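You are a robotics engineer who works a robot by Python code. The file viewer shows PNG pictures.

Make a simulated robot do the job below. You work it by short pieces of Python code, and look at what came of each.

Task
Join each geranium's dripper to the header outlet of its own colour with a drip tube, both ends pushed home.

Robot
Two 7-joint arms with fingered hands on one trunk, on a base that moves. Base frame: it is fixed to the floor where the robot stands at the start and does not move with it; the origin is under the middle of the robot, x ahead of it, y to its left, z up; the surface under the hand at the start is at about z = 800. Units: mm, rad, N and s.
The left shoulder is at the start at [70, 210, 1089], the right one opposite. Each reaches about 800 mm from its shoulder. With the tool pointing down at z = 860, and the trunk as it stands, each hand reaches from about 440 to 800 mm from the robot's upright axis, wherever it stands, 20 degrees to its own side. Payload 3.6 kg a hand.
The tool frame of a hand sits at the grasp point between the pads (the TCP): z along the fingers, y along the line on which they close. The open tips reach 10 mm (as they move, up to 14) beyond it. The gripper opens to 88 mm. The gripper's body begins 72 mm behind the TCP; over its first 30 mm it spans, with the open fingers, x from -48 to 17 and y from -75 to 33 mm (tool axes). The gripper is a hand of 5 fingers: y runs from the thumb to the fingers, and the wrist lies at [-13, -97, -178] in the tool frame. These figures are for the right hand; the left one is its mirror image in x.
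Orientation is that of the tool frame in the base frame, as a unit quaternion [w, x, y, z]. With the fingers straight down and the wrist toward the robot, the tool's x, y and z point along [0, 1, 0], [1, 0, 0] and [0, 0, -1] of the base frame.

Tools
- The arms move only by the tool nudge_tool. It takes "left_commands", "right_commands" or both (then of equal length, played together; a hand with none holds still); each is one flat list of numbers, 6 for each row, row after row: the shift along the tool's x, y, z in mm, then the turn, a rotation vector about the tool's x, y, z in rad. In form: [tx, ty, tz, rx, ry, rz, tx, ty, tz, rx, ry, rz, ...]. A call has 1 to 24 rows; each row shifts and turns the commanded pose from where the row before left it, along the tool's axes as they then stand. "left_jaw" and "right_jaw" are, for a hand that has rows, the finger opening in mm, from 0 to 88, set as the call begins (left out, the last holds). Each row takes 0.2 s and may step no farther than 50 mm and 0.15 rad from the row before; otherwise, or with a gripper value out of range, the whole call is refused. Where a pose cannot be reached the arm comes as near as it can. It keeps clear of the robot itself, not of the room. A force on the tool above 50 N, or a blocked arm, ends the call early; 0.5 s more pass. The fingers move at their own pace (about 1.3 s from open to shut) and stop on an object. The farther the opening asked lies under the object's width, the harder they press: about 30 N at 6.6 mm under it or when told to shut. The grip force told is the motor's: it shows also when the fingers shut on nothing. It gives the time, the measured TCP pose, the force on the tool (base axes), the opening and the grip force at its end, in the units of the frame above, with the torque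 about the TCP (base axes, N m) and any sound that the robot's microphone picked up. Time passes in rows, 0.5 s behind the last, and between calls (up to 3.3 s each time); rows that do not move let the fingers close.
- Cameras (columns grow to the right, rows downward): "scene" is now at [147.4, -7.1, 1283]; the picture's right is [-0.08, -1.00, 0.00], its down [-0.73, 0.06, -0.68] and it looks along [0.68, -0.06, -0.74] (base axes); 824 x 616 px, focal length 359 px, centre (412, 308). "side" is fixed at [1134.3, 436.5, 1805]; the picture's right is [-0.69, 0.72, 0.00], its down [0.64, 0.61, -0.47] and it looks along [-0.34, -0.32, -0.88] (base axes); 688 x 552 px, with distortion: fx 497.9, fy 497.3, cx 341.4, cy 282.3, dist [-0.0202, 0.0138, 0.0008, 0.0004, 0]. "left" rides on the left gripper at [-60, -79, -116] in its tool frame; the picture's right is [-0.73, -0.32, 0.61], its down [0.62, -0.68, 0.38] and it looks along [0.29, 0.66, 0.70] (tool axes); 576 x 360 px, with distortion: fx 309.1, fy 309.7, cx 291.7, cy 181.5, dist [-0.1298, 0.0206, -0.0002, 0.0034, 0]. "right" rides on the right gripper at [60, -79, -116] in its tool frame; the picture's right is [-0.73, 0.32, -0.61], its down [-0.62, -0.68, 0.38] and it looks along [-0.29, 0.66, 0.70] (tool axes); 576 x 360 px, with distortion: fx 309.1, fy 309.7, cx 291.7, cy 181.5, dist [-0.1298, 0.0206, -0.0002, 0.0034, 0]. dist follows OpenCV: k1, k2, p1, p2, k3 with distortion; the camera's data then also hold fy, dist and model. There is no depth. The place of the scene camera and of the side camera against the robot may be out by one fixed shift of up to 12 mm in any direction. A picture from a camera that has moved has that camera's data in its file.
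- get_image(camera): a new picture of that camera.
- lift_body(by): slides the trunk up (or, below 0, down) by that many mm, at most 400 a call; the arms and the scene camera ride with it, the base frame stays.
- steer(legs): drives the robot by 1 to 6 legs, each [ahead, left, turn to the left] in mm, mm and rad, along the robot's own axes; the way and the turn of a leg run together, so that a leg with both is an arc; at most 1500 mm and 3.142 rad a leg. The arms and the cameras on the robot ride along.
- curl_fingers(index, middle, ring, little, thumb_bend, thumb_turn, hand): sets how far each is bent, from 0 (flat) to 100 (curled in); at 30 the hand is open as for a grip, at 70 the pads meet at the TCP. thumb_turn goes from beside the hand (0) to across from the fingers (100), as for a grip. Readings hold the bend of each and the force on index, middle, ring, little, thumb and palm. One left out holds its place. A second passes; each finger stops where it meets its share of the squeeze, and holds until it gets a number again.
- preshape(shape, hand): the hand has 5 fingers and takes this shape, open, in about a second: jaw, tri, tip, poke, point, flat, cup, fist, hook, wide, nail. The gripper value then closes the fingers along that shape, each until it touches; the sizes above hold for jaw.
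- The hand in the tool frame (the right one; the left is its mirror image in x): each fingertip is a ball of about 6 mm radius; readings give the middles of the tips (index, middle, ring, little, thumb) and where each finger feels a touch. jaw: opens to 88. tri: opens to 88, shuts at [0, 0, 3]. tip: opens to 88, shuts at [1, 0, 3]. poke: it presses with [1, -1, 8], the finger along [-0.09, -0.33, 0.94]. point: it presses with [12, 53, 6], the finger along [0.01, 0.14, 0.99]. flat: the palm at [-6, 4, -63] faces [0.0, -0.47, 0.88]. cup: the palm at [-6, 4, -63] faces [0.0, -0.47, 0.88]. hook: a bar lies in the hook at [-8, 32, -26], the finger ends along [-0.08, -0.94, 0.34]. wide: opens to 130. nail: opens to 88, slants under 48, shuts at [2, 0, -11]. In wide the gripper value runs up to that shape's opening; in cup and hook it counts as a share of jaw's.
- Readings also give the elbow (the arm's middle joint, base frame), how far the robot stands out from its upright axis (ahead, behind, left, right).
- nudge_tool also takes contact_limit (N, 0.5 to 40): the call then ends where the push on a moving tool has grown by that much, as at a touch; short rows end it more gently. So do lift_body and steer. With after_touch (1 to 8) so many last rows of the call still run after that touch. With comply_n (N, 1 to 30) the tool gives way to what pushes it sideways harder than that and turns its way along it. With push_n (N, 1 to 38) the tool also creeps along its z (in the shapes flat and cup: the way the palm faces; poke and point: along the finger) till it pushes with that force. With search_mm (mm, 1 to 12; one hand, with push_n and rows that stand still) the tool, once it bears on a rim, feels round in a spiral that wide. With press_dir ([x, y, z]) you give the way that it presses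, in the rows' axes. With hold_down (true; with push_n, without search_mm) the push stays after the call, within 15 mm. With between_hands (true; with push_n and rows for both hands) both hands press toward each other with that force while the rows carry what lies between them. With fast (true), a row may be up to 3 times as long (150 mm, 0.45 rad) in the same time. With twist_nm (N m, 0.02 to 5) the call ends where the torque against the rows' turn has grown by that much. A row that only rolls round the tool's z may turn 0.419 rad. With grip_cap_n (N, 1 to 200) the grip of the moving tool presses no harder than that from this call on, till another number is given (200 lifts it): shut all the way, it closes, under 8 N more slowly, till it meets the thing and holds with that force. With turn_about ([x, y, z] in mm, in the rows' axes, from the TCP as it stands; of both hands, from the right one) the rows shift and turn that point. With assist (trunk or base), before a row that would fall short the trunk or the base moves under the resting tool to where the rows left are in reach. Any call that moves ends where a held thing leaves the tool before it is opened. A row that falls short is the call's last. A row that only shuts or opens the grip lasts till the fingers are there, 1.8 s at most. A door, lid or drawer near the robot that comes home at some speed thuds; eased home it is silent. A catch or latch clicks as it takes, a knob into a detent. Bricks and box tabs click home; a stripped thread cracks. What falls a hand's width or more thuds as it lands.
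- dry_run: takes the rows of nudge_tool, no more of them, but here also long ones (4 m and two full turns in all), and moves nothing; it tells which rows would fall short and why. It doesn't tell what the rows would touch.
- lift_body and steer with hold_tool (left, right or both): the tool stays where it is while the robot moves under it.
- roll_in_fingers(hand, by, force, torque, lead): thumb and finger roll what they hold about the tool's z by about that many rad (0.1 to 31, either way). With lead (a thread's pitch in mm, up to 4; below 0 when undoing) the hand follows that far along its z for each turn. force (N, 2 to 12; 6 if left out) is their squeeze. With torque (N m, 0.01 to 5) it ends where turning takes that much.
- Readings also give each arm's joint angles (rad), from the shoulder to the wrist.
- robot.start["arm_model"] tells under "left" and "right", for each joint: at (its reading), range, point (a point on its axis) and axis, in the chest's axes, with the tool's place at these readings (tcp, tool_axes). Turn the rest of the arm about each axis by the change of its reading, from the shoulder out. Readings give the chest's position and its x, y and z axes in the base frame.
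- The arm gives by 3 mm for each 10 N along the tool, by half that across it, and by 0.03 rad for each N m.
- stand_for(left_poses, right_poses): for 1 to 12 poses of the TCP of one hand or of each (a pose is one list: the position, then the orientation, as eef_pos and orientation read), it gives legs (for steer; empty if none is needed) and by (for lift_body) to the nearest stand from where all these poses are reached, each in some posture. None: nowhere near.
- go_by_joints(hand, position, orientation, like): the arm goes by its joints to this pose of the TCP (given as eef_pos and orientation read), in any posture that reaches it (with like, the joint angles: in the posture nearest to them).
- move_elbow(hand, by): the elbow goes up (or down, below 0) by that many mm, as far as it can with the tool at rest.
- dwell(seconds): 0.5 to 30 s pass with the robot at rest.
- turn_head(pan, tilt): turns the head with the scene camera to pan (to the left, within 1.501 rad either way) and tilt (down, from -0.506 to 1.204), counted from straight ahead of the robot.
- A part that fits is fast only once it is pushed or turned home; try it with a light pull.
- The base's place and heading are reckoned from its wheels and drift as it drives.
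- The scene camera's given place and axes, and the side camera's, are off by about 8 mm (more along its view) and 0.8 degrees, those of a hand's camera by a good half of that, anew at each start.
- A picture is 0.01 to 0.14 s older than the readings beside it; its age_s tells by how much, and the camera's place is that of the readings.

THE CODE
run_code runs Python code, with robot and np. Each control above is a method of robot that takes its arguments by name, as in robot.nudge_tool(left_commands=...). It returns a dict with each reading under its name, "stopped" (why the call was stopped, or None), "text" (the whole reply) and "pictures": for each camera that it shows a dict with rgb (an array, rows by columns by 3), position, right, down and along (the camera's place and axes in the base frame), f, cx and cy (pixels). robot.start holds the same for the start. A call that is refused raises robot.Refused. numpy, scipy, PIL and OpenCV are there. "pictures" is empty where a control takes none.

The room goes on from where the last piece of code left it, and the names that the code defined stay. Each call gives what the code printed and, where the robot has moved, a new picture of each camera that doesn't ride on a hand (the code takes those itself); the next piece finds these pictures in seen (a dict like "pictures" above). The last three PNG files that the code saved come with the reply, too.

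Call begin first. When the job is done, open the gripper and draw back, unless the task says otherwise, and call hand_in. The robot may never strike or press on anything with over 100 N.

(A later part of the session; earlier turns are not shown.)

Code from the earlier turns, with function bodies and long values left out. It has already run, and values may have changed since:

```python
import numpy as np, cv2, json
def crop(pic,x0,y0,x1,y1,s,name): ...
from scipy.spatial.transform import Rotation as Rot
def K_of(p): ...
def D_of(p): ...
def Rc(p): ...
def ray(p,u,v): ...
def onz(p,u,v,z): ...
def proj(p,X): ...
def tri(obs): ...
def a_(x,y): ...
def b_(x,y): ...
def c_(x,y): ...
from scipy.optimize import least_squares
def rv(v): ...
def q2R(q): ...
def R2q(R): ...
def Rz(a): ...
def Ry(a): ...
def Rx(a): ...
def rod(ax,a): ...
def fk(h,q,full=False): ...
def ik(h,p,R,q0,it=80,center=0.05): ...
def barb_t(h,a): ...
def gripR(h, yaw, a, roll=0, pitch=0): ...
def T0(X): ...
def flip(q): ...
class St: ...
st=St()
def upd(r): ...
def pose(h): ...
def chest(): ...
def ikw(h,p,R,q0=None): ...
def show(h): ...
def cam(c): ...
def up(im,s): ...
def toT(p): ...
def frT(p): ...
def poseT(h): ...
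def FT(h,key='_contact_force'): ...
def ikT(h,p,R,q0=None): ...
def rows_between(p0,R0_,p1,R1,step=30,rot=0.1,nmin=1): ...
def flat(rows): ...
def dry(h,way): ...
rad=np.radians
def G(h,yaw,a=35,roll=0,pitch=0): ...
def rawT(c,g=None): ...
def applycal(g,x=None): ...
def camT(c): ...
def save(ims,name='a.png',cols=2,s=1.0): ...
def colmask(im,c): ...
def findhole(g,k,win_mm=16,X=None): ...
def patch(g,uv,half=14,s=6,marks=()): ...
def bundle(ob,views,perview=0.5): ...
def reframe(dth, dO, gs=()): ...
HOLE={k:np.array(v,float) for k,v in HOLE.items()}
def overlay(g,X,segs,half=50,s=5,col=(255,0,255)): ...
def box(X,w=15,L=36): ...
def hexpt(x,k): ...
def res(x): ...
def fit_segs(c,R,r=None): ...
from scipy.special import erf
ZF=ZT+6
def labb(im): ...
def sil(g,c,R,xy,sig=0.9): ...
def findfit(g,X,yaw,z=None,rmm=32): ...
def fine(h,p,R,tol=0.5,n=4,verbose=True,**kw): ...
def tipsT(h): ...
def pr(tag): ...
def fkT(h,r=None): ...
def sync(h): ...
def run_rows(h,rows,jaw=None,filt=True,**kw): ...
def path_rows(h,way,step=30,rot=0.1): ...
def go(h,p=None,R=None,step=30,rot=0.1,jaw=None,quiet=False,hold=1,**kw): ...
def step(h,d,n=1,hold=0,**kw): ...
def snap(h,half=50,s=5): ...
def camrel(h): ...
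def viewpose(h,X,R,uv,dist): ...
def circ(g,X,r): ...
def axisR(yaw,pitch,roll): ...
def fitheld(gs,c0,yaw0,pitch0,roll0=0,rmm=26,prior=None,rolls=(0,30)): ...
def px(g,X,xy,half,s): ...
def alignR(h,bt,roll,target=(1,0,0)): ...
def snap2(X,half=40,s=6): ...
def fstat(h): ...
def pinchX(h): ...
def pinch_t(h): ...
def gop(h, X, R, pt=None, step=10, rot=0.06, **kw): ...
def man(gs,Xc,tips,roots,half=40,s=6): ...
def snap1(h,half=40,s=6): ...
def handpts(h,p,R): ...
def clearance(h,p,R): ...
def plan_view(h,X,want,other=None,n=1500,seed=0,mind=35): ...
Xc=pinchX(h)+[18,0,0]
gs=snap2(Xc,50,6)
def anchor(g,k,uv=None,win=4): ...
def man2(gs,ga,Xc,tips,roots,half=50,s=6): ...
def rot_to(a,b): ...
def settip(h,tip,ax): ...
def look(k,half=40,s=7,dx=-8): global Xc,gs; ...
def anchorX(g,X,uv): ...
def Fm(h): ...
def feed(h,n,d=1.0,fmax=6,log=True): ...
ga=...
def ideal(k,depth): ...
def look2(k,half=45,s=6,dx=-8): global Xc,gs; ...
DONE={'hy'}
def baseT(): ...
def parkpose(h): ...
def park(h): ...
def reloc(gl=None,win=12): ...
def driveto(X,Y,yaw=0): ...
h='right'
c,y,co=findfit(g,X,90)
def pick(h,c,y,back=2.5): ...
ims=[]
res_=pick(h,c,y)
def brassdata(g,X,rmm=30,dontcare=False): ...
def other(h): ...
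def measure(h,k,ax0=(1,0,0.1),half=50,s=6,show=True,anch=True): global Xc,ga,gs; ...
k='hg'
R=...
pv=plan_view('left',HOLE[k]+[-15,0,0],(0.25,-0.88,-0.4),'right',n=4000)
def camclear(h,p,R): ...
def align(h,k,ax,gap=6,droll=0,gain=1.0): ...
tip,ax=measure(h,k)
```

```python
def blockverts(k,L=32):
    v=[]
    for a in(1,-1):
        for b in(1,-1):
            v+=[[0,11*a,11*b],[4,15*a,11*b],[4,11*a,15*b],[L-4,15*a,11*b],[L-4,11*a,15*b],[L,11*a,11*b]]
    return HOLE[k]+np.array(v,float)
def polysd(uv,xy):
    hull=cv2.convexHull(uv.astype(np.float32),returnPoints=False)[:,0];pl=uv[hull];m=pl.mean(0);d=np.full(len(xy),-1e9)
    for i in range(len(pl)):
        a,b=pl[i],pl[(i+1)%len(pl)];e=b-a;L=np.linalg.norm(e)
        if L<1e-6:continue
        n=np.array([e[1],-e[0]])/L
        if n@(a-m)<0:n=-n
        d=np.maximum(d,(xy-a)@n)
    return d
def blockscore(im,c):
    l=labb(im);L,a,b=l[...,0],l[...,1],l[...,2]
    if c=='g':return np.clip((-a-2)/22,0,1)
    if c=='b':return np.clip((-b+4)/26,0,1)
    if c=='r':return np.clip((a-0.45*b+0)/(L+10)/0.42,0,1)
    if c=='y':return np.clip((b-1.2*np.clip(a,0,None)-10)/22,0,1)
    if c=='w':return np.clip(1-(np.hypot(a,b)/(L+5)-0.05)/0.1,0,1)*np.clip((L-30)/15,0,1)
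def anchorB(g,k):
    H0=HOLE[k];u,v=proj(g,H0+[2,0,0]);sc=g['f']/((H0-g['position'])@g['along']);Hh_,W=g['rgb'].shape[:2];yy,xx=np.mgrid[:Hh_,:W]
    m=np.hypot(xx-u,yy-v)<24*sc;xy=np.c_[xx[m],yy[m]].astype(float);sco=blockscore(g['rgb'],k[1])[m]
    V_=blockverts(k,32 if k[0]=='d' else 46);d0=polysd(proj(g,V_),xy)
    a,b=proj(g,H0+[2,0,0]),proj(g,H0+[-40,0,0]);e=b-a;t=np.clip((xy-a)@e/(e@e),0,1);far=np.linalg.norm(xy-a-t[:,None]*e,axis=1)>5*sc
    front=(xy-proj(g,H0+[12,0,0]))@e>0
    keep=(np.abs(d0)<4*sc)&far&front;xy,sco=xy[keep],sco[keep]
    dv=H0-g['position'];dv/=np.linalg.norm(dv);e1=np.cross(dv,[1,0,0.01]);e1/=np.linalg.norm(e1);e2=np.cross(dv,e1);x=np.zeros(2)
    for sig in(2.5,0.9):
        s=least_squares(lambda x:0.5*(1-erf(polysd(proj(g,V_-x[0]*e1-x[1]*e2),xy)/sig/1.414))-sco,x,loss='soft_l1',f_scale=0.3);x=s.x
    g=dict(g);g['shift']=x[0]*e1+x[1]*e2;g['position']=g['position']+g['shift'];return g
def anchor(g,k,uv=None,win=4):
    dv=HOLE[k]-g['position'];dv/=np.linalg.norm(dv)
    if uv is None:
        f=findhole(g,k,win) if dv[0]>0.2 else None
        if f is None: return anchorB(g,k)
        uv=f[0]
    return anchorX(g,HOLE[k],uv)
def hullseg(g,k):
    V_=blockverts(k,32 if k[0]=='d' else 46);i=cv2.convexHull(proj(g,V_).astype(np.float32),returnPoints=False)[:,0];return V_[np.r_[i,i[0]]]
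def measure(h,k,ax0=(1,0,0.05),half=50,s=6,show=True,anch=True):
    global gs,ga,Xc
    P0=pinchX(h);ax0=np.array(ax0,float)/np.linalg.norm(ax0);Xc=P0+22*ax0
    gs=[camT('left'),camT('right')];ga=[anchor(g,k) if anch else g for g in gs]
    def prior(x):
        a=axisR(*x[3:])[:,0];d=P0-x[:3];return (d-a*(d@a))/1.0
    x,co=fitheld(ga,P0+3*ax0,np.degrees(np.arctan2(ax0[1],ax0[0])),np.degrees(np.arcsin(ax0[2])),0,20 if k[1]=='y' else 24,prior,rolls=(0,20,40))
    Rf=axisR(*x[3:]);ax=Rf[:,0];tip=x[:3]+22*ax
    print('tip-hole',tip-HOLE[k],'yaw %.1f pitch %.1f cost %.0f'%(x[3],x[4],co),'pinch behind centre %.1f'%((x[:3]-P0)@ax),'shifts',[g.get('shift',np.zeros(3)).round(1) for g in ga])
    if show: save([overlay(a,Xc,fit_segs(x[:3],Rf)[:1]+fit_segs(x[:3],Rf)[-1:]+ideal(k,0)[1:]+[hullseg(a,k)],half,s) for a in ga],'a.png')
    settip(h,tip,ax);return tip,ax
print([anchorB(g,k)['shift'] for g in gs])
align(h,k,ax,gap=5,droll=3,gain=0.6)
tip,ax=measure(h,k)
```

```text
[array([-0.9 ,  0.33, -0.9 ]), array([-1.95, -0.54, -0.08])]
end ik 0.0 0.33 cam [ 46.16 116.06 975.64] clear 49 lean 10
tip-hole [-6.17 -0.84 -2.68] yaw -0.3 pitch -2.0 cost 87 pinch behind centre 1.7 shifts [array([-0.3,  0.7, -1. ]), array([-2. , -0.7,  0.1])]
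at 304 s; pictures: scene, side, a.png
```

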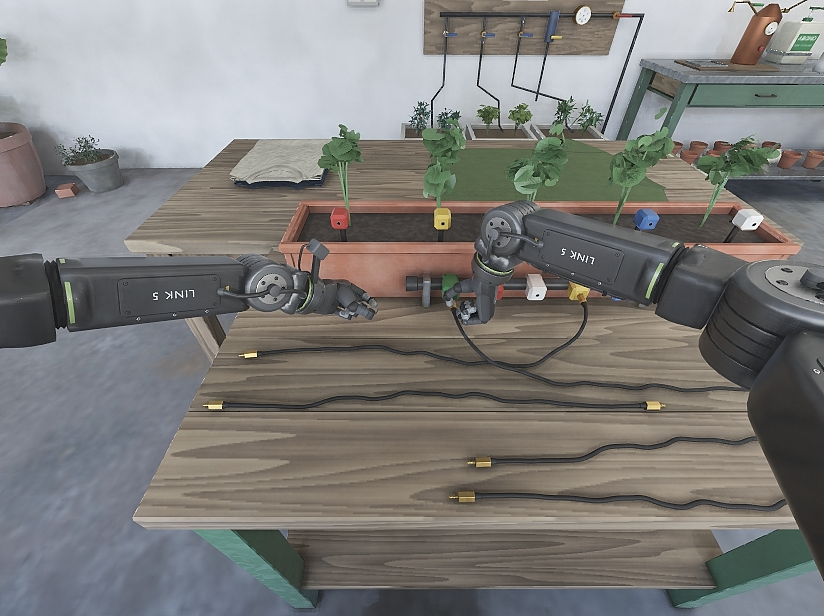

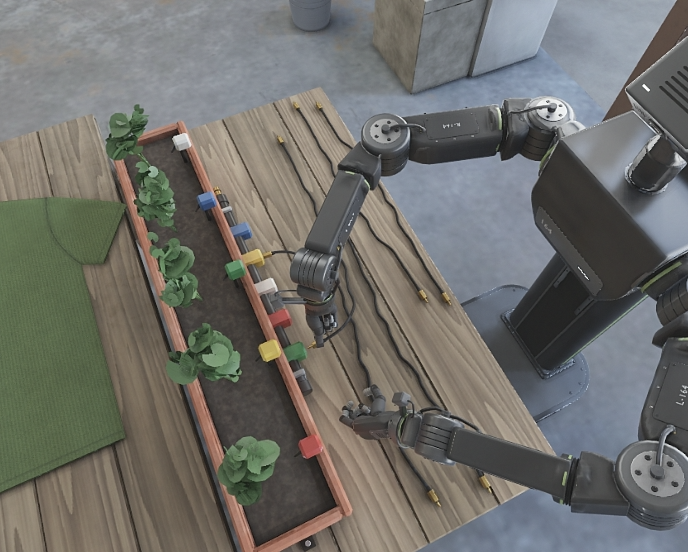

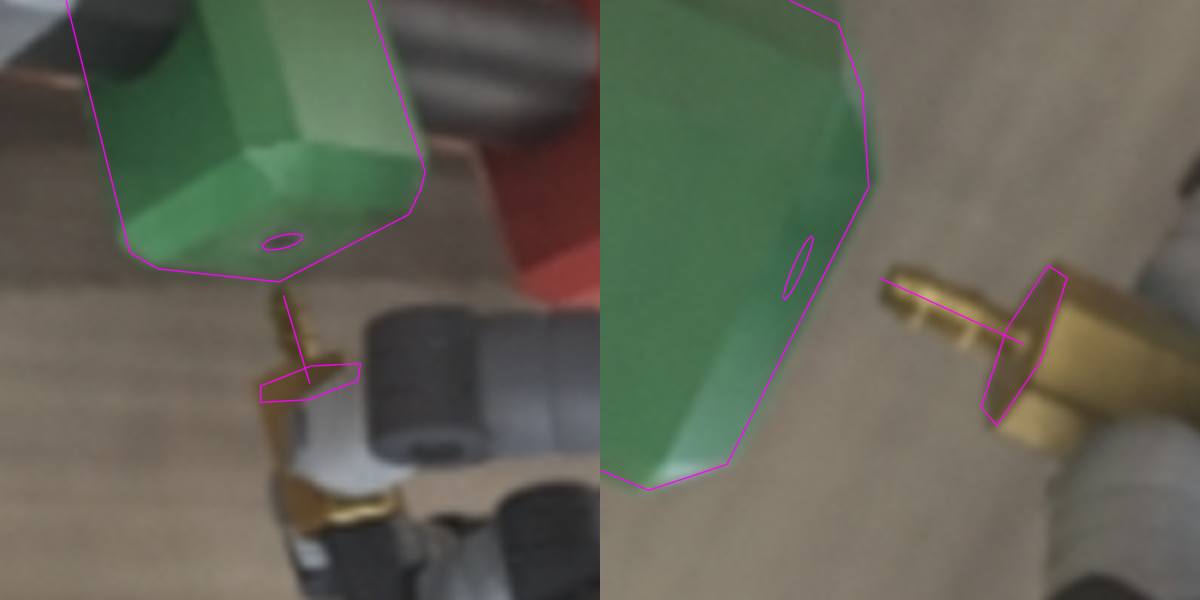

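```python
def fit2(ga,P0,ax0,rmm=24):
    dat=[brassdata(g,P0+9*ax0,rmm,True) for g in ga];best=None
    ws=[]
    for g,d in zip(ga,dat):
        ws.append(d[2]*(1+1.5*(np.linalg.norm(d[0]-proj(g,P0+20*ax0),axis=1)<9*g['f']/((P0-g['position'])@g['along']))))
    for r0 in (0,20,40):
        x=np.r_[P0+3*ax0,np.degrees(np.arctan2(ax0[1],ax0[0])),np.degrees(np.arcsin(ax0[2])),r0,0]
        for sig in (2.5,0.9):
            def res(x):
                R=axisR(*x[3:6]);o=[(sil(g,x[:3]+[sg*x[6],0,0],R,d[0],sig)-d[1])*w for g,d,w,sg in zip(ga,dat,ws,(0.5,-0.5))]
                a=R[:,0];d=P0-x[:3];return np.concatenate(o+[(d-a*(d@a))/1.0,d/6,[x[6]/2]])
            s=least_squares(res,x,x_scale=[1,1,1,3,3,10,1]);x=s.x
        if best is None or s.cost<best.cost:best=s
    return best.x,best.cost
def measure(h,k,ax0=(1,0,0.05),half=50,s=6,show=True,anch=True,new=True):
    global gs,ga,Xc
    P0=pinchX(h);ax0=np.array(ax0,float)/np.linalg.norm(ax0);Xc=P0+22*ax0
    if new: gs=[camT('left'),camT('right')]
    ga=[anchor(g,k) if anch else g for g in gs]
    x,co=fit2(ga,P0,ax0,19 if k[1]=='y' else 24)
    Rf=axisR(*x[3:6]);ax=Rf[:,0];tip=x[:3]+22*ax
    print('tip-hole',tip-HOLE[k],'yaw %.1f pitch %.1f dx %.1f cost %.0f'%(x[3],x[4],x[6],co),'pinch behind centre %.1f'%((x[:3]-P0)@ax),'shifts',[g.get('shift',np.zeros(3)).round(1) for g in ga])
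    if show:
        out=[]
        for a,sg in zip(ga,(0.5,-0.5)):
            f=fit_segs(x[:3]+[sg*x[6],0,0],Rf);out.append(overlay(a,Xc,f[:1]+f[-1:]+ideal(k,0)[1:]+[np.array([HOLE[k],HOLE[k]+[-6,0,0]]),hullseg(a,k)],half,s))
        save(out,'a.png')
    settip(h,tip,ax);return tip,ax
tip,ax=measure(h,k,new=False)
```

```text
tip-hole [-6.   -0.76 -2.68] yaw -0.2 pitch -1.3 dx 0.9 cost 125 pinch behind centre 1.8 shifts [array([-0.3,  0.7, -1. ]), array([-2. , -0.7,  0.1])]
at 304 s; pictures: a.png
```

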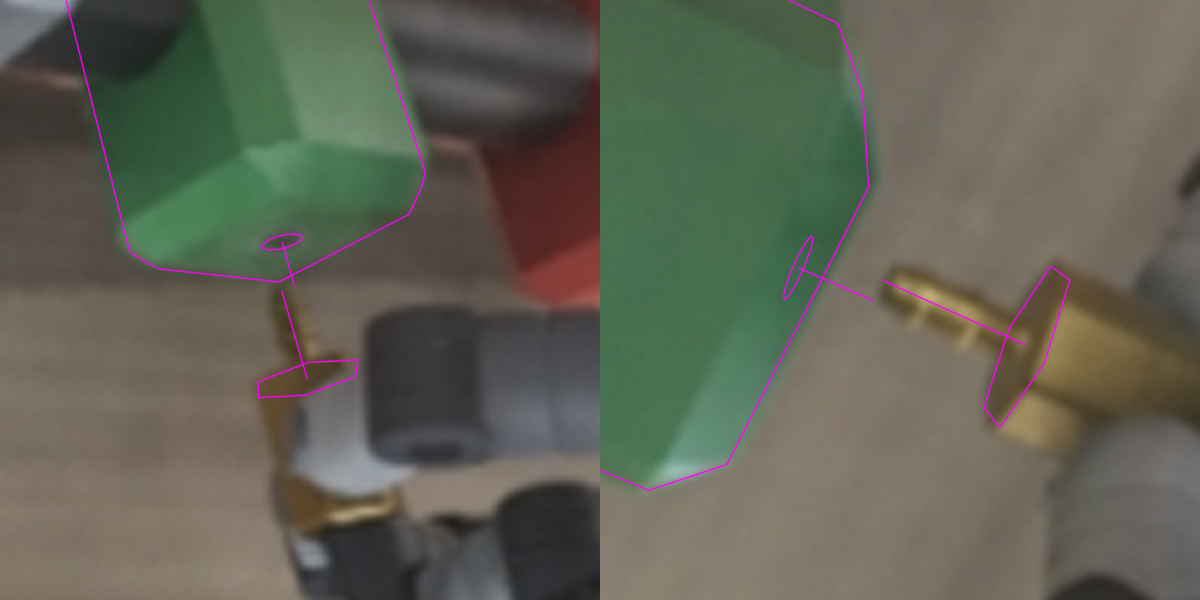

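```python
def center(h,k,tip,gap=3,gain=0.9):
    e=HOLE[k]-tip;step(h,[e[0]-gap,gain*e[1],gain*e[2]],n=2,hold=2)
center(h,k,tip,4)
tip,ax=measure(h,k)
if np.linalg.norm((tip-HOLE[k])[1:])<1.6:
    center(h,k,tip,2,0.7);st.x0=st.cmd[h][0][0]+2
    def feed(h,n,d=1.2,fmax=4):
        for i in range(n):
            r=step(h,[d,0,0],hold=3,filt=False);F=Fm(h);snap_='snap' in r['text']
            print('cmd depth %.1f'%(st.cmd[h][0][0]-st.x0),'meas %.1f'%(poseT(h)[0][0]-st.x0),'F',F.round(1),'ff',[r[h+'_finger forces'][j] for j in(0,4)])
            if r['stopped'] or -F[0]>fmax or snap_:break
        return snap_
    feed(h,10);look2(k)
```

```text
tip-hole [-3.92  2.71 -2.04] yaw 6.0 pitch -2.7 dx 1.7 cost 91 pinch behind centre 0.5 shifts [array([ 0.1,  0.7, -0.8]), array([-2.4,  0.1,  0.5])]
at 308 s; pictures: scene, side, a.png
```

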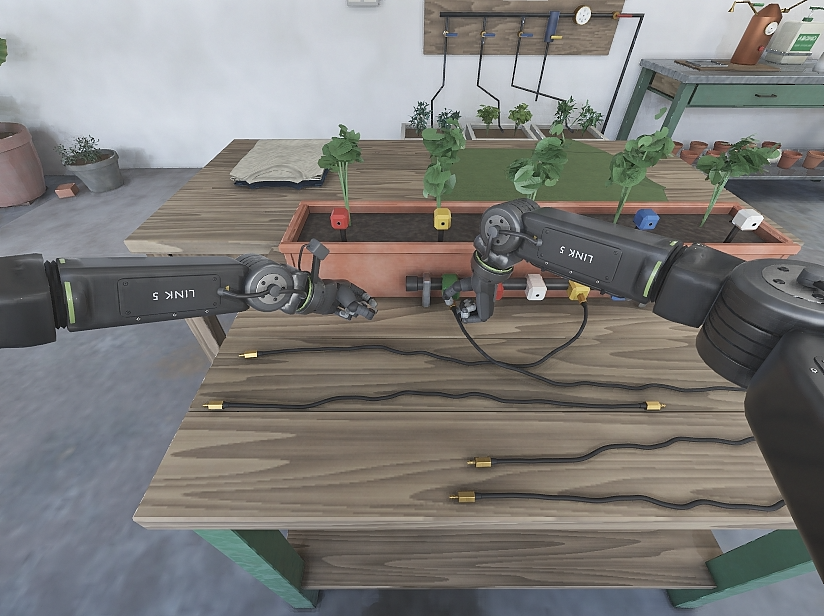

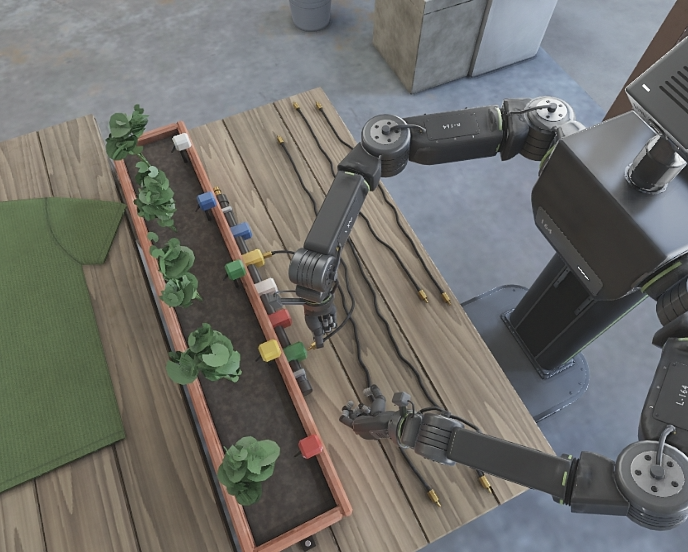

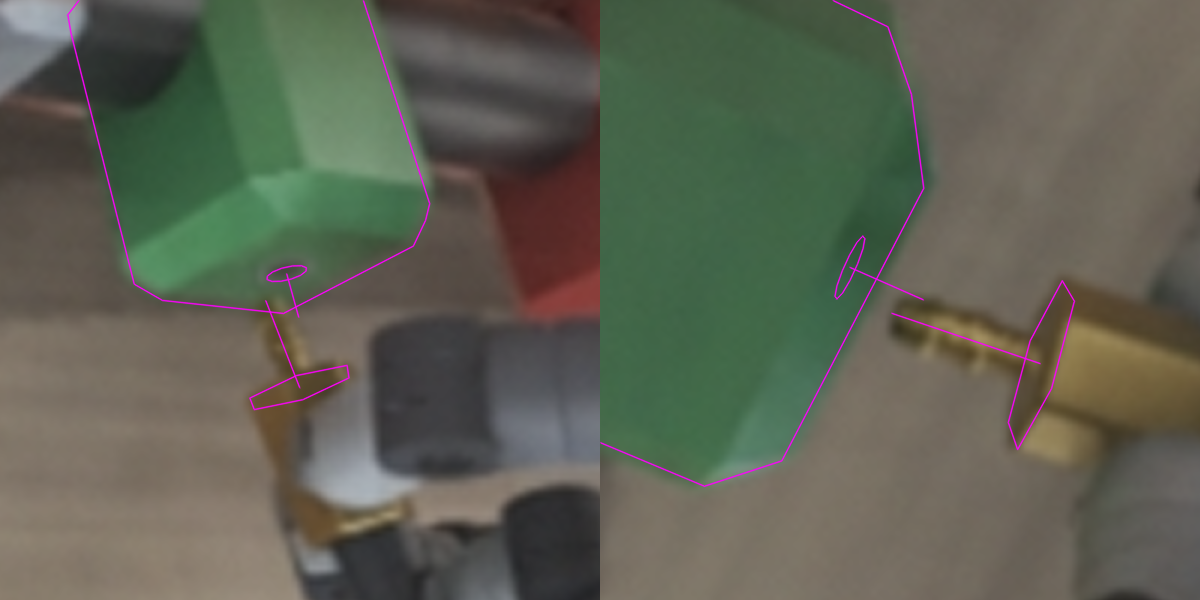

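```python
def roll_by(h,d):
    s=1 if h=='right' else -1
    gop(h,None,Rx(s*rad(d))@st.cmd[h][1],rot=0.03)
def wait(t): upd(robot.dwell(seconds=t))
step(h,[-3,0,0]);roll_by(h,-7);wait(3)
tip,ax=measure(h,k,show=False);wait(2)
tip,ax=measure(h,k)
```

```text
tip-hole [-6.06  0.51 -2.42] yaw 3.4 pitch -4.9 dx 0.9 cost 106 pinch behind centre 1.8 shifts [array([-0.3,  0.7, -1.1]), array([-1.8,  0.3,  0.4])]
tip-hole [-6.05  0.51 -2.28] yaw 3.5 pitch -4.7 dx 1.0 cost 106 pinch behind centre 1.8 shifts [array([-0.2,  0.7, -0.9]), array([-1.8,  0.4,  0.4])]
at 315 s; pictures: scene, side, a.png
```

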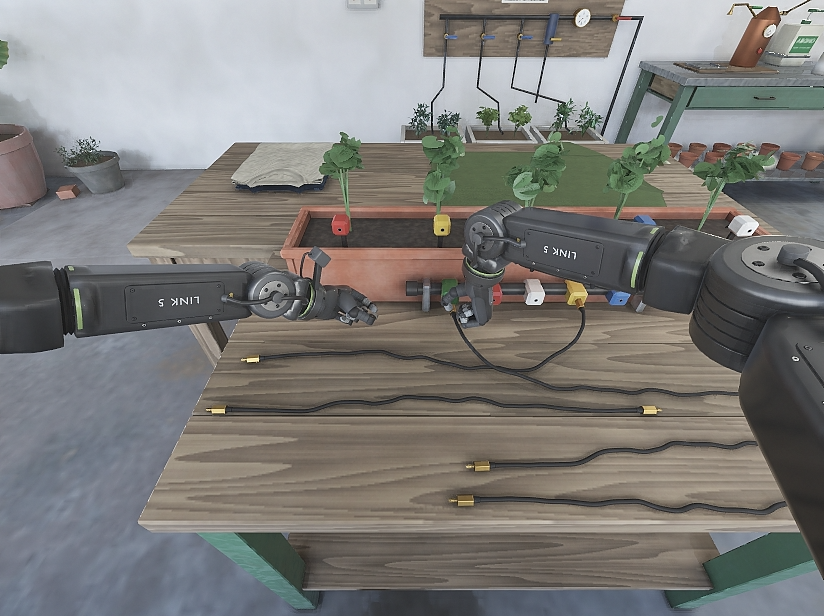

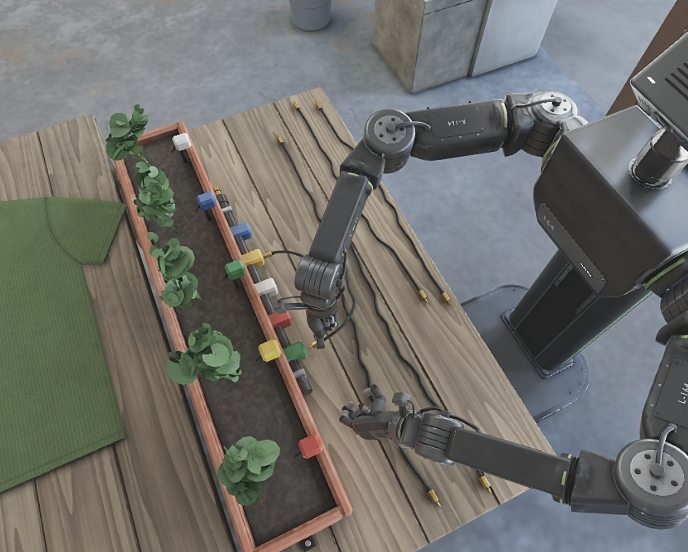

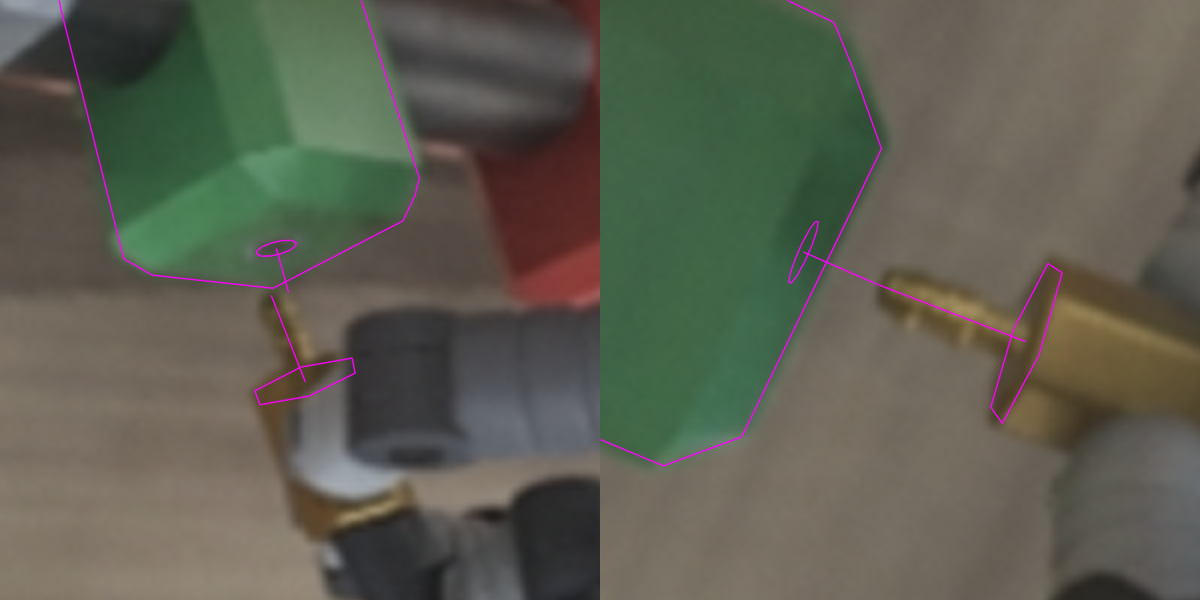

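```python
def feed(h,n,d=1.2,fmax=4):
    out=[]
    for i in range(n):
        r=step(h,[d,0,0],hold=3,filt=False);F=Fm(h);snap_='snap' in r['text']
        out.append('%.1f/%.1f F%s'%(st.cmd[h][0][0]-st.x0,poseT(h)[0][0]-st.x0,F.round(1).tolist()))
        if r['stopped'] or -F[0]>fmax or snap_:break
    print(' | '.join(out));return snap_
def servo(h,k,tip,n=4,tol=0.9):
    for i in range(n):
        center(h,k,tip,4);wait(0.6);tip,ax=measure(h,k,ax0=st.cmd[h][1]@st.bt)
        if np.linalg.norm((tip-HOLE[k])[1:])<tol:return tip,ax,True
    return tip,ax,False
def start_in(h,k,tip,ax):
    center(h,k,tip,1.5,0.6);st.x0=st.cmd[h][0][0]+1.5
    feed(h,10)
align(h,k,ax,gap=5,gain=0.8);wait(1.5);tip,ax=measure(h,k)
tip,ax,ok=servo(h,k,tip)
if ok: start_in(h,k,tip,ax);look2(k)
```

```text
end ik 0.0 0.36 cam [ 36.59 130.7  985.79] clear 37 lean 15
tip-hole [-4.81  1.97  0.82] yaw 2.4 pitch -1.4 dx 1.7 cost 101 pinch behind centre 2.2 shifts [array([ 0.2,  0.8, -0.9]), array([-0.4, -0.6, -0.1])]
tip-hole [-4.23  0.7   0.03] yaw 2.0 pitch -0.9 dx 1.8 cost 90 pinch behind centre 1.0 shifts [array([ 0.4,  0.9, -0.9]), array([-2.1, -0.7,  0.1])]
-0.3/-0.7 F[-0.0, 0.2, -0.4] | 0.9/2.2 F[0.4, -0.1, -0.6] | 2.1/3.1 F[-1.2, 0.4, -0.3] | 3.3/2.4 F[-2.9, 0.0, -0.6] | 4.5/3.2 F[-3.1, -0.1, -0.6] | 5.7/3.5 F[-4.2, -0.2, -0.7]
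at 326 s; pictures: scene, side, a.png
```

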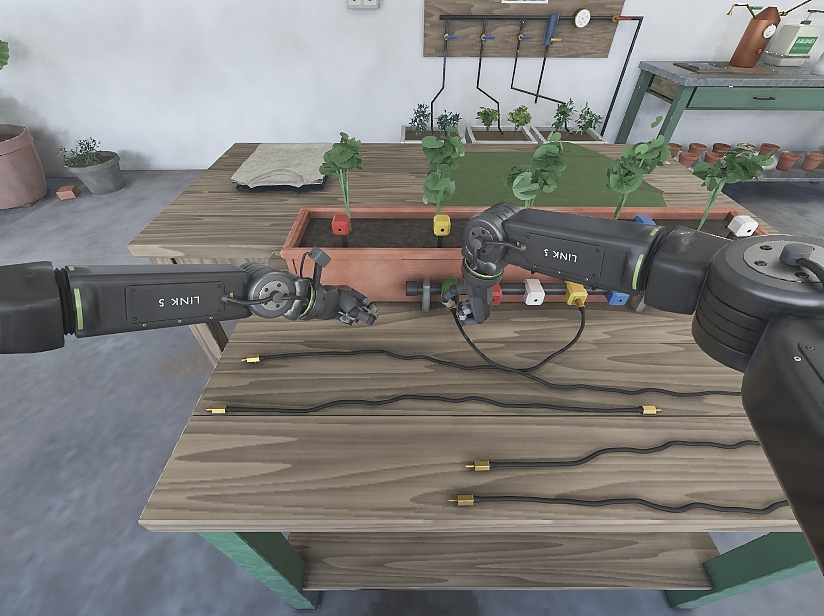

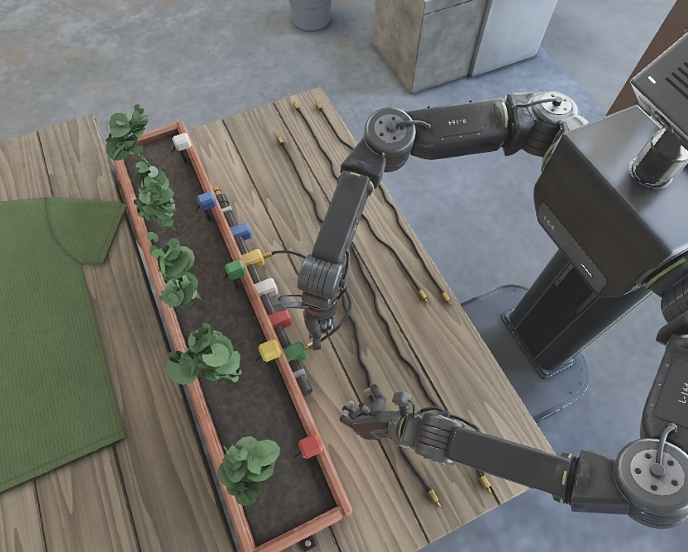

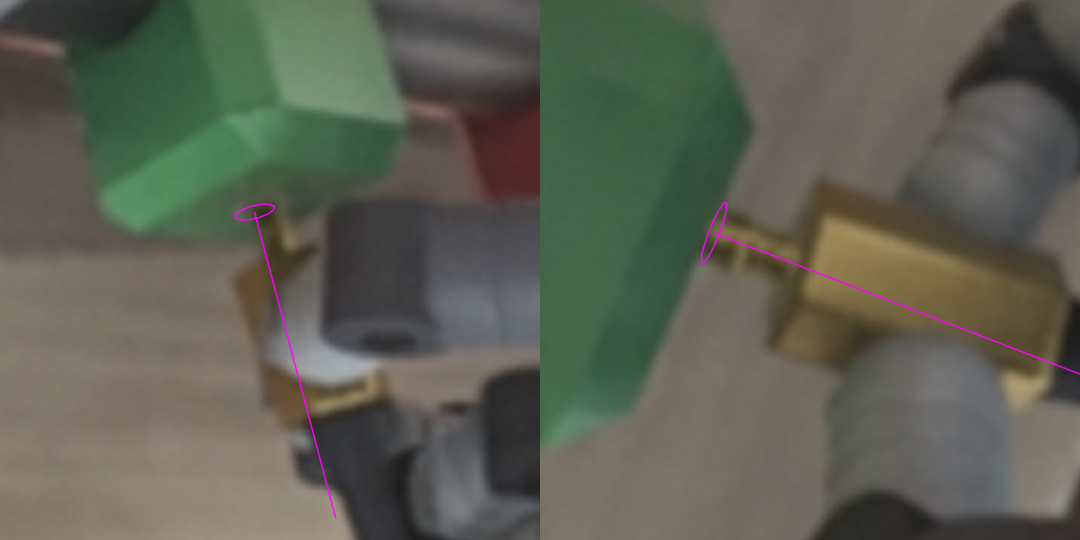

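```python
def push_home(h,fmax=21):
    step(h,[0,0,0],hold=2,filt=False,jaw=0,grip_cap_n=16)
    s=feed(h,4,1.2,fmax=7.5)
    step(h,[0,0,0],hold=2,filt=False,jaw=0,grip_cap_n=30);out=[]
    for i in range(16):
        if s:break
        F=Fm(h);lat=np.clip(np.sign(F[1:])*np.clip(np.abs(F[1:])-1.2,0,None)*0.3,-0.5,0.5)
        r=step(h,[1.2,*lat],hold=3,filt=False);F=Fm(h);s='snap' in r['text']
        out.append('%.1f/%.1f F%s'%(st.cmd[h][0][0]-st.x0,poseT(h)[0][0]-st.x0,F.round(1).tolist()))
        if r['stopped'] or -F[0]>fmax:break
    print(' | '.join(out));fstat(h)
    if s: feed(h,2,1.0,fmax=15)
    return s
def release(h,k):
    out=[]
    for i in range(16):
        F=Fm(h);step(h,[-1.3 if F[0]>-8 else -2,0,0],hold=2,filt=False,jaw=0,grip_cap_n=12 if F[0]>-9 else 30);F=Fm(h);out.append('%.1f:%.1f'%(poseT(h)[0][0]-st.x0,F[0]))
        if F[0]>2.5:break
    print('pull',' '.join(out))
    step(h,[1.5,0,0],hold=1,filt=False)
    step(h,[0,0,0],n=4,jaw=24,filt=False);R=st.cmd[h][1]
    step(h,-R[:,2]*12+[-8,0,0],n=4,contact_limit=4);step(h,-R[:,2]*25+[-20,0,0],n=3,hold=1)
    look2(k)
if push_home(h): release(h,k);DONE.add(k)
else: look2(k)
```

```text
6.9/5.4 F[-6.1, 0.0, -1.1] | 8.1/5.7 F[-7.0, 0.2, -1.3] | 9.3/5.4 F[-8.5, 0.5, -1.3]
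  > heard: snap
10.5/7.4 F[-9.1, 0.9, 0.3] | 11.7/7.9 F[-12.0, 1.5, -1.4] | 12.9/8.6 F[-13.0, 0.9, -0.1] | 14.1/8.9 F[-14.2, 0.6, -1.0] | 15.3/9.2 F[-16.0, 0.3, -1.8] | 16.5/10.9 F[-17.2, 0.2, -0.5] | 17.7/14.4 F[-11.9, 0.2, -0.2]
open 2.3 grip 29.5 ff [30.0, 0.0, 31.6] tips [[3.2, 6.2, -9.5], [-6.9, -2.1, -48.8], [-0.3, -11.7, -12.2]] touch [[2.4, 3.9, -11.1], None, [0.9, -8.5, -11.5]] F [-11.7    0.25  -1.  ] pos [ -9.25 165.46 842.  ]
18.7/14.7 F[-13.2, -0.8, -1.8] | 19.7/15.2 F[-15.1, 0.1, -2.1]
pull 14.6:-12.2 14.4:-10.1 14.5:-4.9 12.0:-1.7 11.5:-0.1 10.5:3.2
at 349 s; pictures: scene, side, a.png
```

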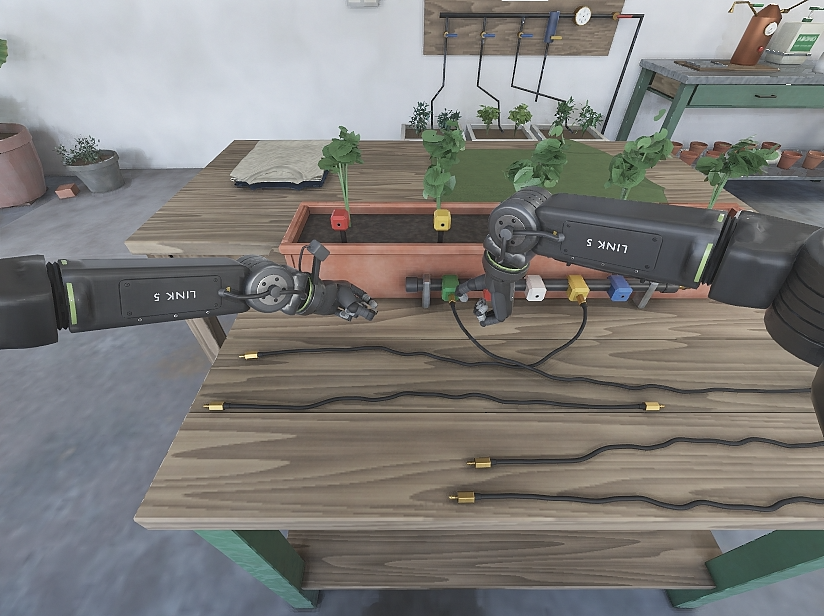

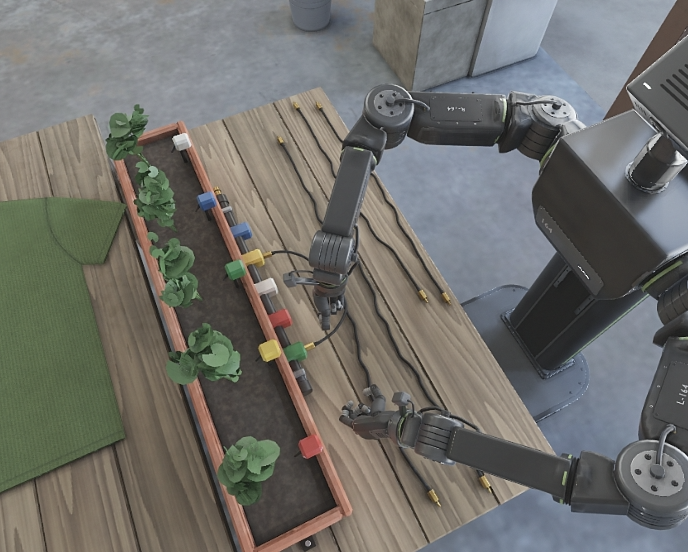

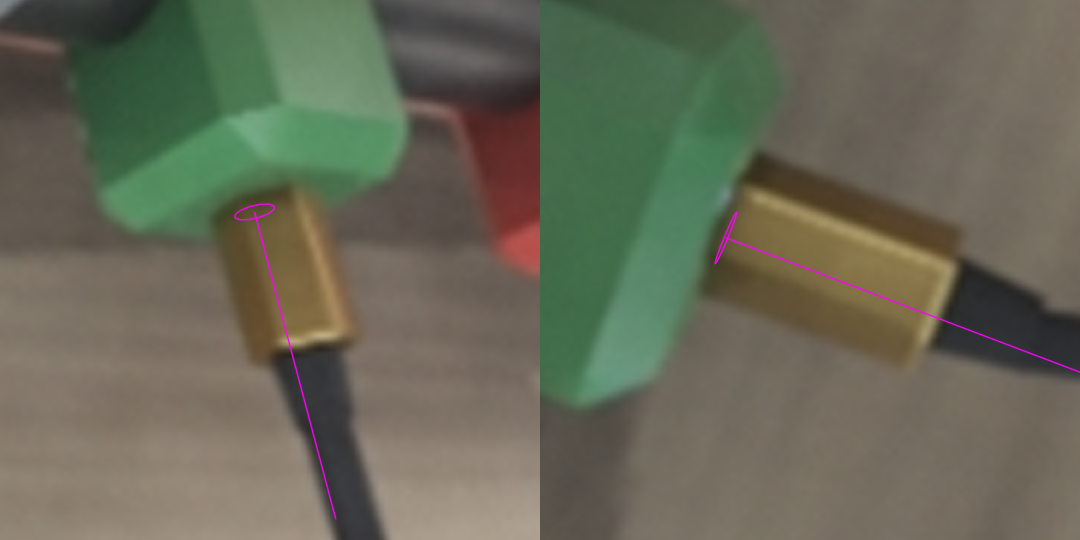

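```python
g=camT('scene');X=onz(g,653,406,ZF);print(X)
park('right');park('left')
driveto(-655,-60);reloc()
def hover(h,X,y0):
    b=Rz(rad(y0))[:,0]
    go(h,X-35*b+[0,0,60]+(-10)*G(h,y0,0,0)[:,1],G(h,y0,10,0),jaw=24,grip_cap_n=9,quiet=True)
    g=camT(h);c,y,co=findfit(g,X,y0);print('seen',c,'%.1f %.0f'%(y,co))
    return c,y,overlay(g,c,fit_segs(c,Rz(rad(y))),80,3)
h='left';c,y,im=hover(h,X,-90)
res_=pick(h,c,y);ims=[im];snap1(h);save(ims,'a.png')
```

```text
[-204.15 -136.94  806.3 ]
left at [-87.87 293.92 941.9 ] err [2.13 2.85 1.9 ] 0.001 F [0.28 0.11 0.  ] open 24.2 grip 0.0
left at [-211.98  493.49 1040.1 ] err [-2.95 -1.64  0.1 ] 0.006 F [-0.78 -0.2   0.4 ] open 24.2 grip 0.0
reloc [ 2.04 -0.95] deg 0.26 n [8, 6, 8] bad 0
reloc [ 0. -0.] deg -0.00 n [8, 6, 8] bad 0
base (array([-661.03,  -60.3 ]), np.float64(-0.003911610386137687))
seen [-203.62 -131.11  806.3 ] -88.8 6
  gop err [-3.13  0.6  -0.2 ] F [ 0.2  -0.78  0.5 ]
refined [-204.8  -131.11  806.3 ] -88.5 19
STOPPED: stopped in row 9 (left hand): the force on the tool changed by as much as was asked; the commanded pose now lies on the row's line, as far along as the tool got
down [-0.6   2.77  1.6 ]
open 7.6 grip 4.9 ff [3.9, 0.0, 4.0] tips [[-3.4, 8.5, -10.2], [7.0, -2.4, -47.6], [-2.6, -11.9, -12.1]] touch [[-3.0, 5.0, -8.9], None, [-2.4, -8.0, -9.9]] F [-0.12  0.6  -0.3 ] pos [-206.5  -127.44  811.4 ]
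open 6.1 grip 9.1 ff [8.2, 0.1, 7.4] tips [[-3.5, 7.7, -10.1], [7.0, -1.8, -48.3], [-1.7, -11.7, -11.1]] touch [[-1.1, 3.7, -7.4], None, [-1.2, -8.4, -8.1]] F [ 0.34  0.24 -0.4 ] pos [-206.37 -127.5   811.3 ]
at 375 s; pictures: scene, side, a.png
```

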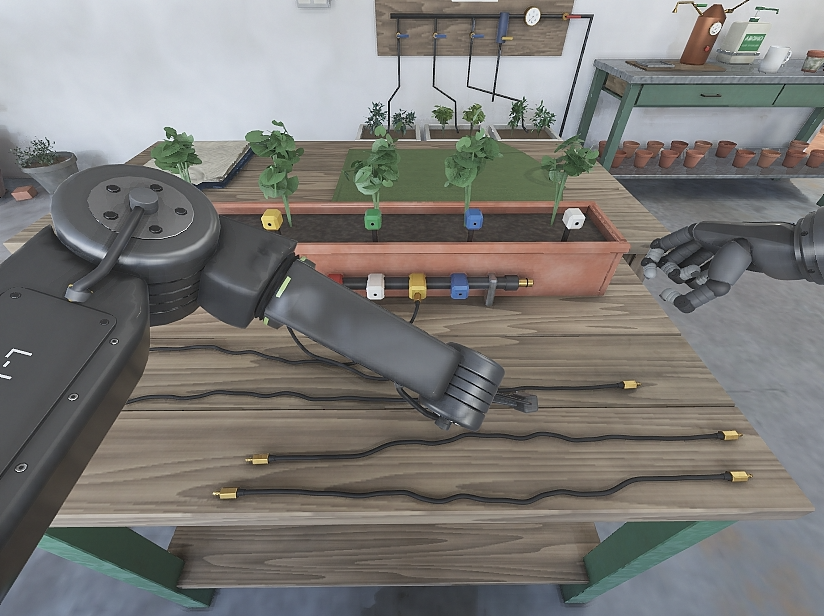

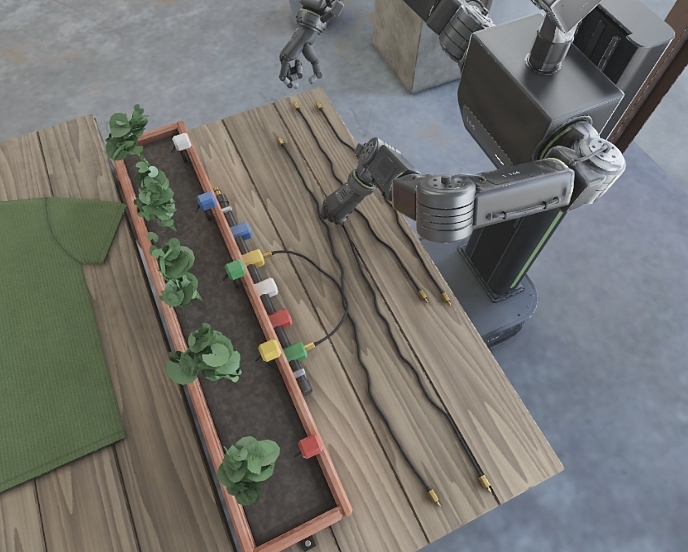

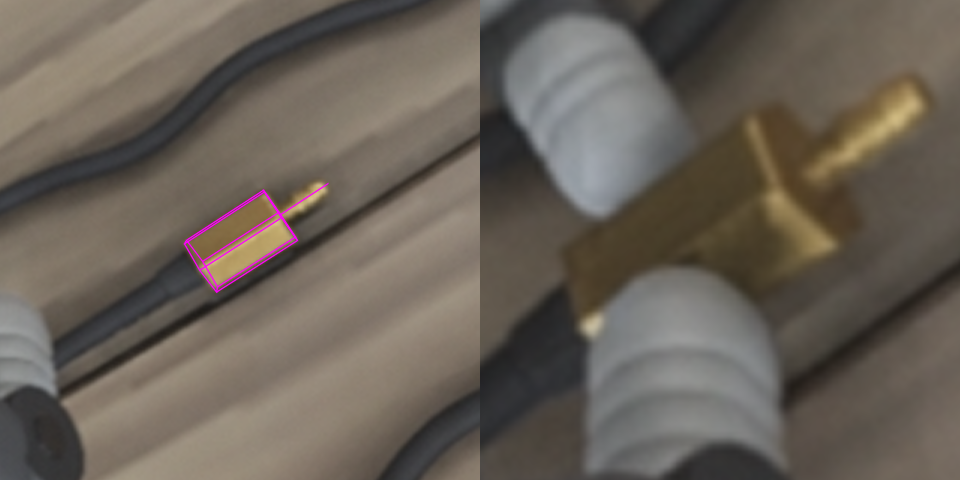

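```python
gop(h,pinchX(h)+[0,-70,15],G(h,-88,15,0),step=10);fstat(h)
ims=[];snap1(h)
gop(h,pinchX(h)+[20,15,25],G(h,-70,20,8),step=10);fstat(h);snap1(h);save(ims,'a.png')
```

```text
open 6.1 grip 8.8 ff [8.3, 0.1, 8.0] tips [[-3.5, 7.7, -10.1], [7.0, -1.8, -48.3], [-1.5, -11.2, -11.6]] touch [[-0.4, 3.7, -6.9], None, [-1.0, -7.7, -7.6]] F [ 0.57 -0.1  -0.1 ] pos [-204.79 -198.4   825.1 ]
open 6.1 grip 9.0 ff [8.4, 0.1, 8.1] tips [[-3.5, 7.7, -10.1], [7.0, -1.8, -48.3], [-1.5, -11.2, -11.6]] touch [[-1.1, 4.3, -6.9], None, [-0.6, -8.3, -8.2]] F [ 0.17 -0.15 -0.7 ] pos [-186.26 -183.08  850.4 ]
at 379 s; pictures: scene, side, a.png
```

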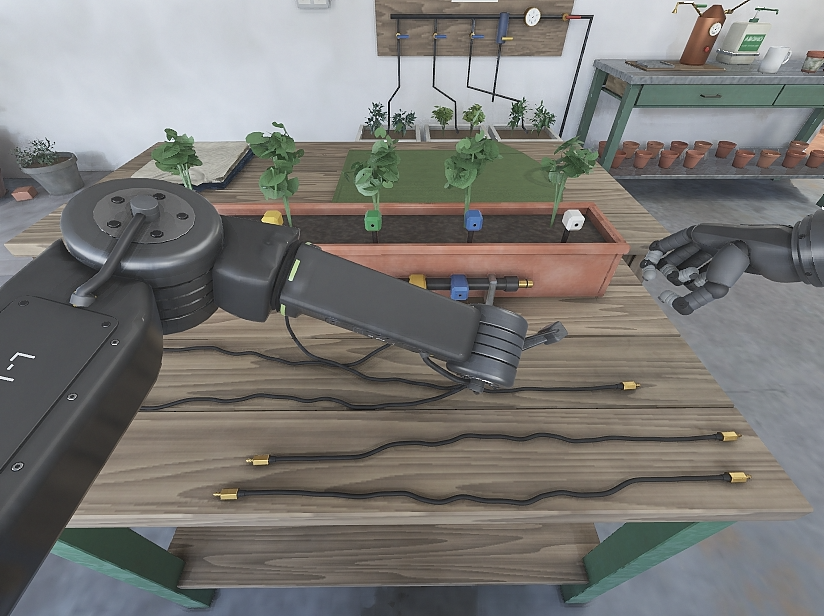

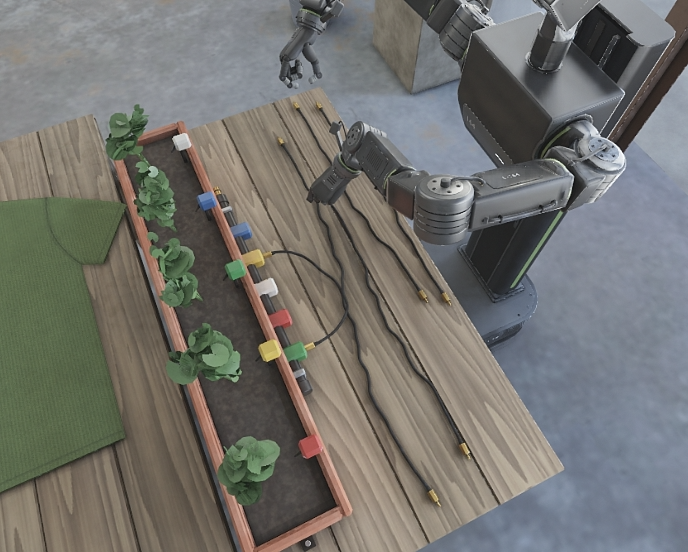

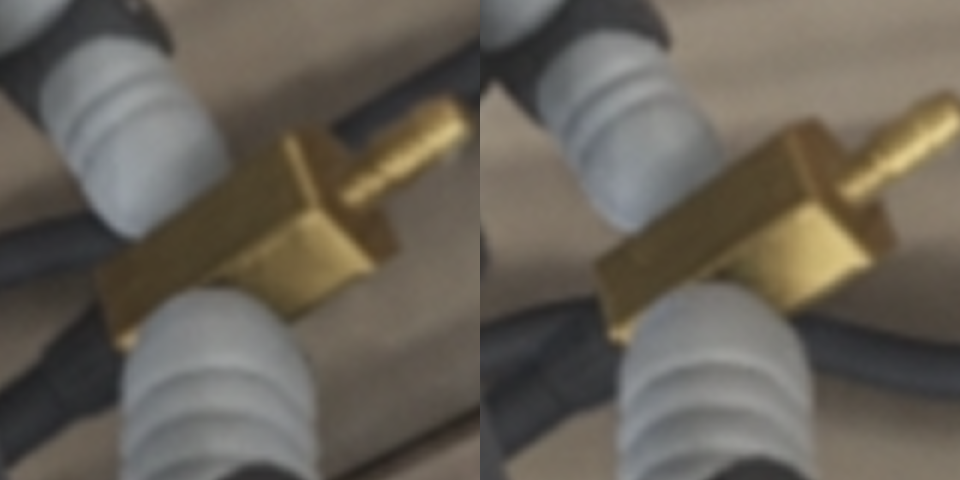

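```python
k='hr'
for X,R in [([-140,-130,880],G(h,-45,22,18)),([-85,-30,890],G(h,-15,22,33)),([-55,75,880],G(h,0,22,42)),([-45,80,849],G(h,0,22,42))]:
    r=gop(h,X,R,step=12)
    if r['stopped']:break
fstat(h)
def viewer(h,k,want=(0.25,0.88,-0.4)):
    o=other(h);want=np.array(want,float)*[1,1 if o=='right' else -1,1]
    pv=plan_view(o,HOLE[k]+[-15,0,0],want,h,n=5000);s=1 if o=='left' else -1
    go(o,pv[0]+[-50,s*40,50],pv[1],quiet=True);go(o,*pv,contact_limit=4,quiet=True)
viewer(h,k);tip,ax=measure(h,k)
```

```text
gop err [-0.84 -1.67  2.38] F [-0.06 -0.67 -0.1 ]
open 6.5 grip 9.0 ff [8.9, 0.1, 8.8] tips [[-4.6, 7.7, -11.4], [7.0, -1.8, -48.3], [-1.3, -11.9, -11.6]] touch [[-2.1, 4.3, -6.9], None, [-2.4, -8.0, -6.9]] F [-0.06 -0.67 -0.1 ] pos [-44.03  72.33 842.3 ]
view [-46.07 -50.36 865.3 ] [ 0.27  0.75 -0.61] (83, 56, 24, array([138., 200.]), 252, 12) mg 0.70
right at [-93.19 -93.58 916.2 ] err [ 2.88 -3.22  0.9 ] 0.005 F [-0.57  0.1  -0.1 ] open 24.1 grip 0.0
STOPPED: stopped in row 4 (right hand): the force on the tool changed by as much as was asked; the commanded pose now lies on the row's line, as far along as the tool got
right at [-49.23 -51.16 866.2 ] err [-3.16 -0.8   0.9 ] 0.004 F [-2.65  0.48 -0.2 ] open 23.4 grip 0.0
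tip-hole [-17.65   2.28   4.59] yaw 10.4 pitch 17.5 dx -0.9 cost 195 pinch behind centre 4.8 shifts [array([1.1, 1.2, 0. ]), array([-0.5,  0.8,  0.7])]
at 394 s; pictures: scene, side, a.png
```

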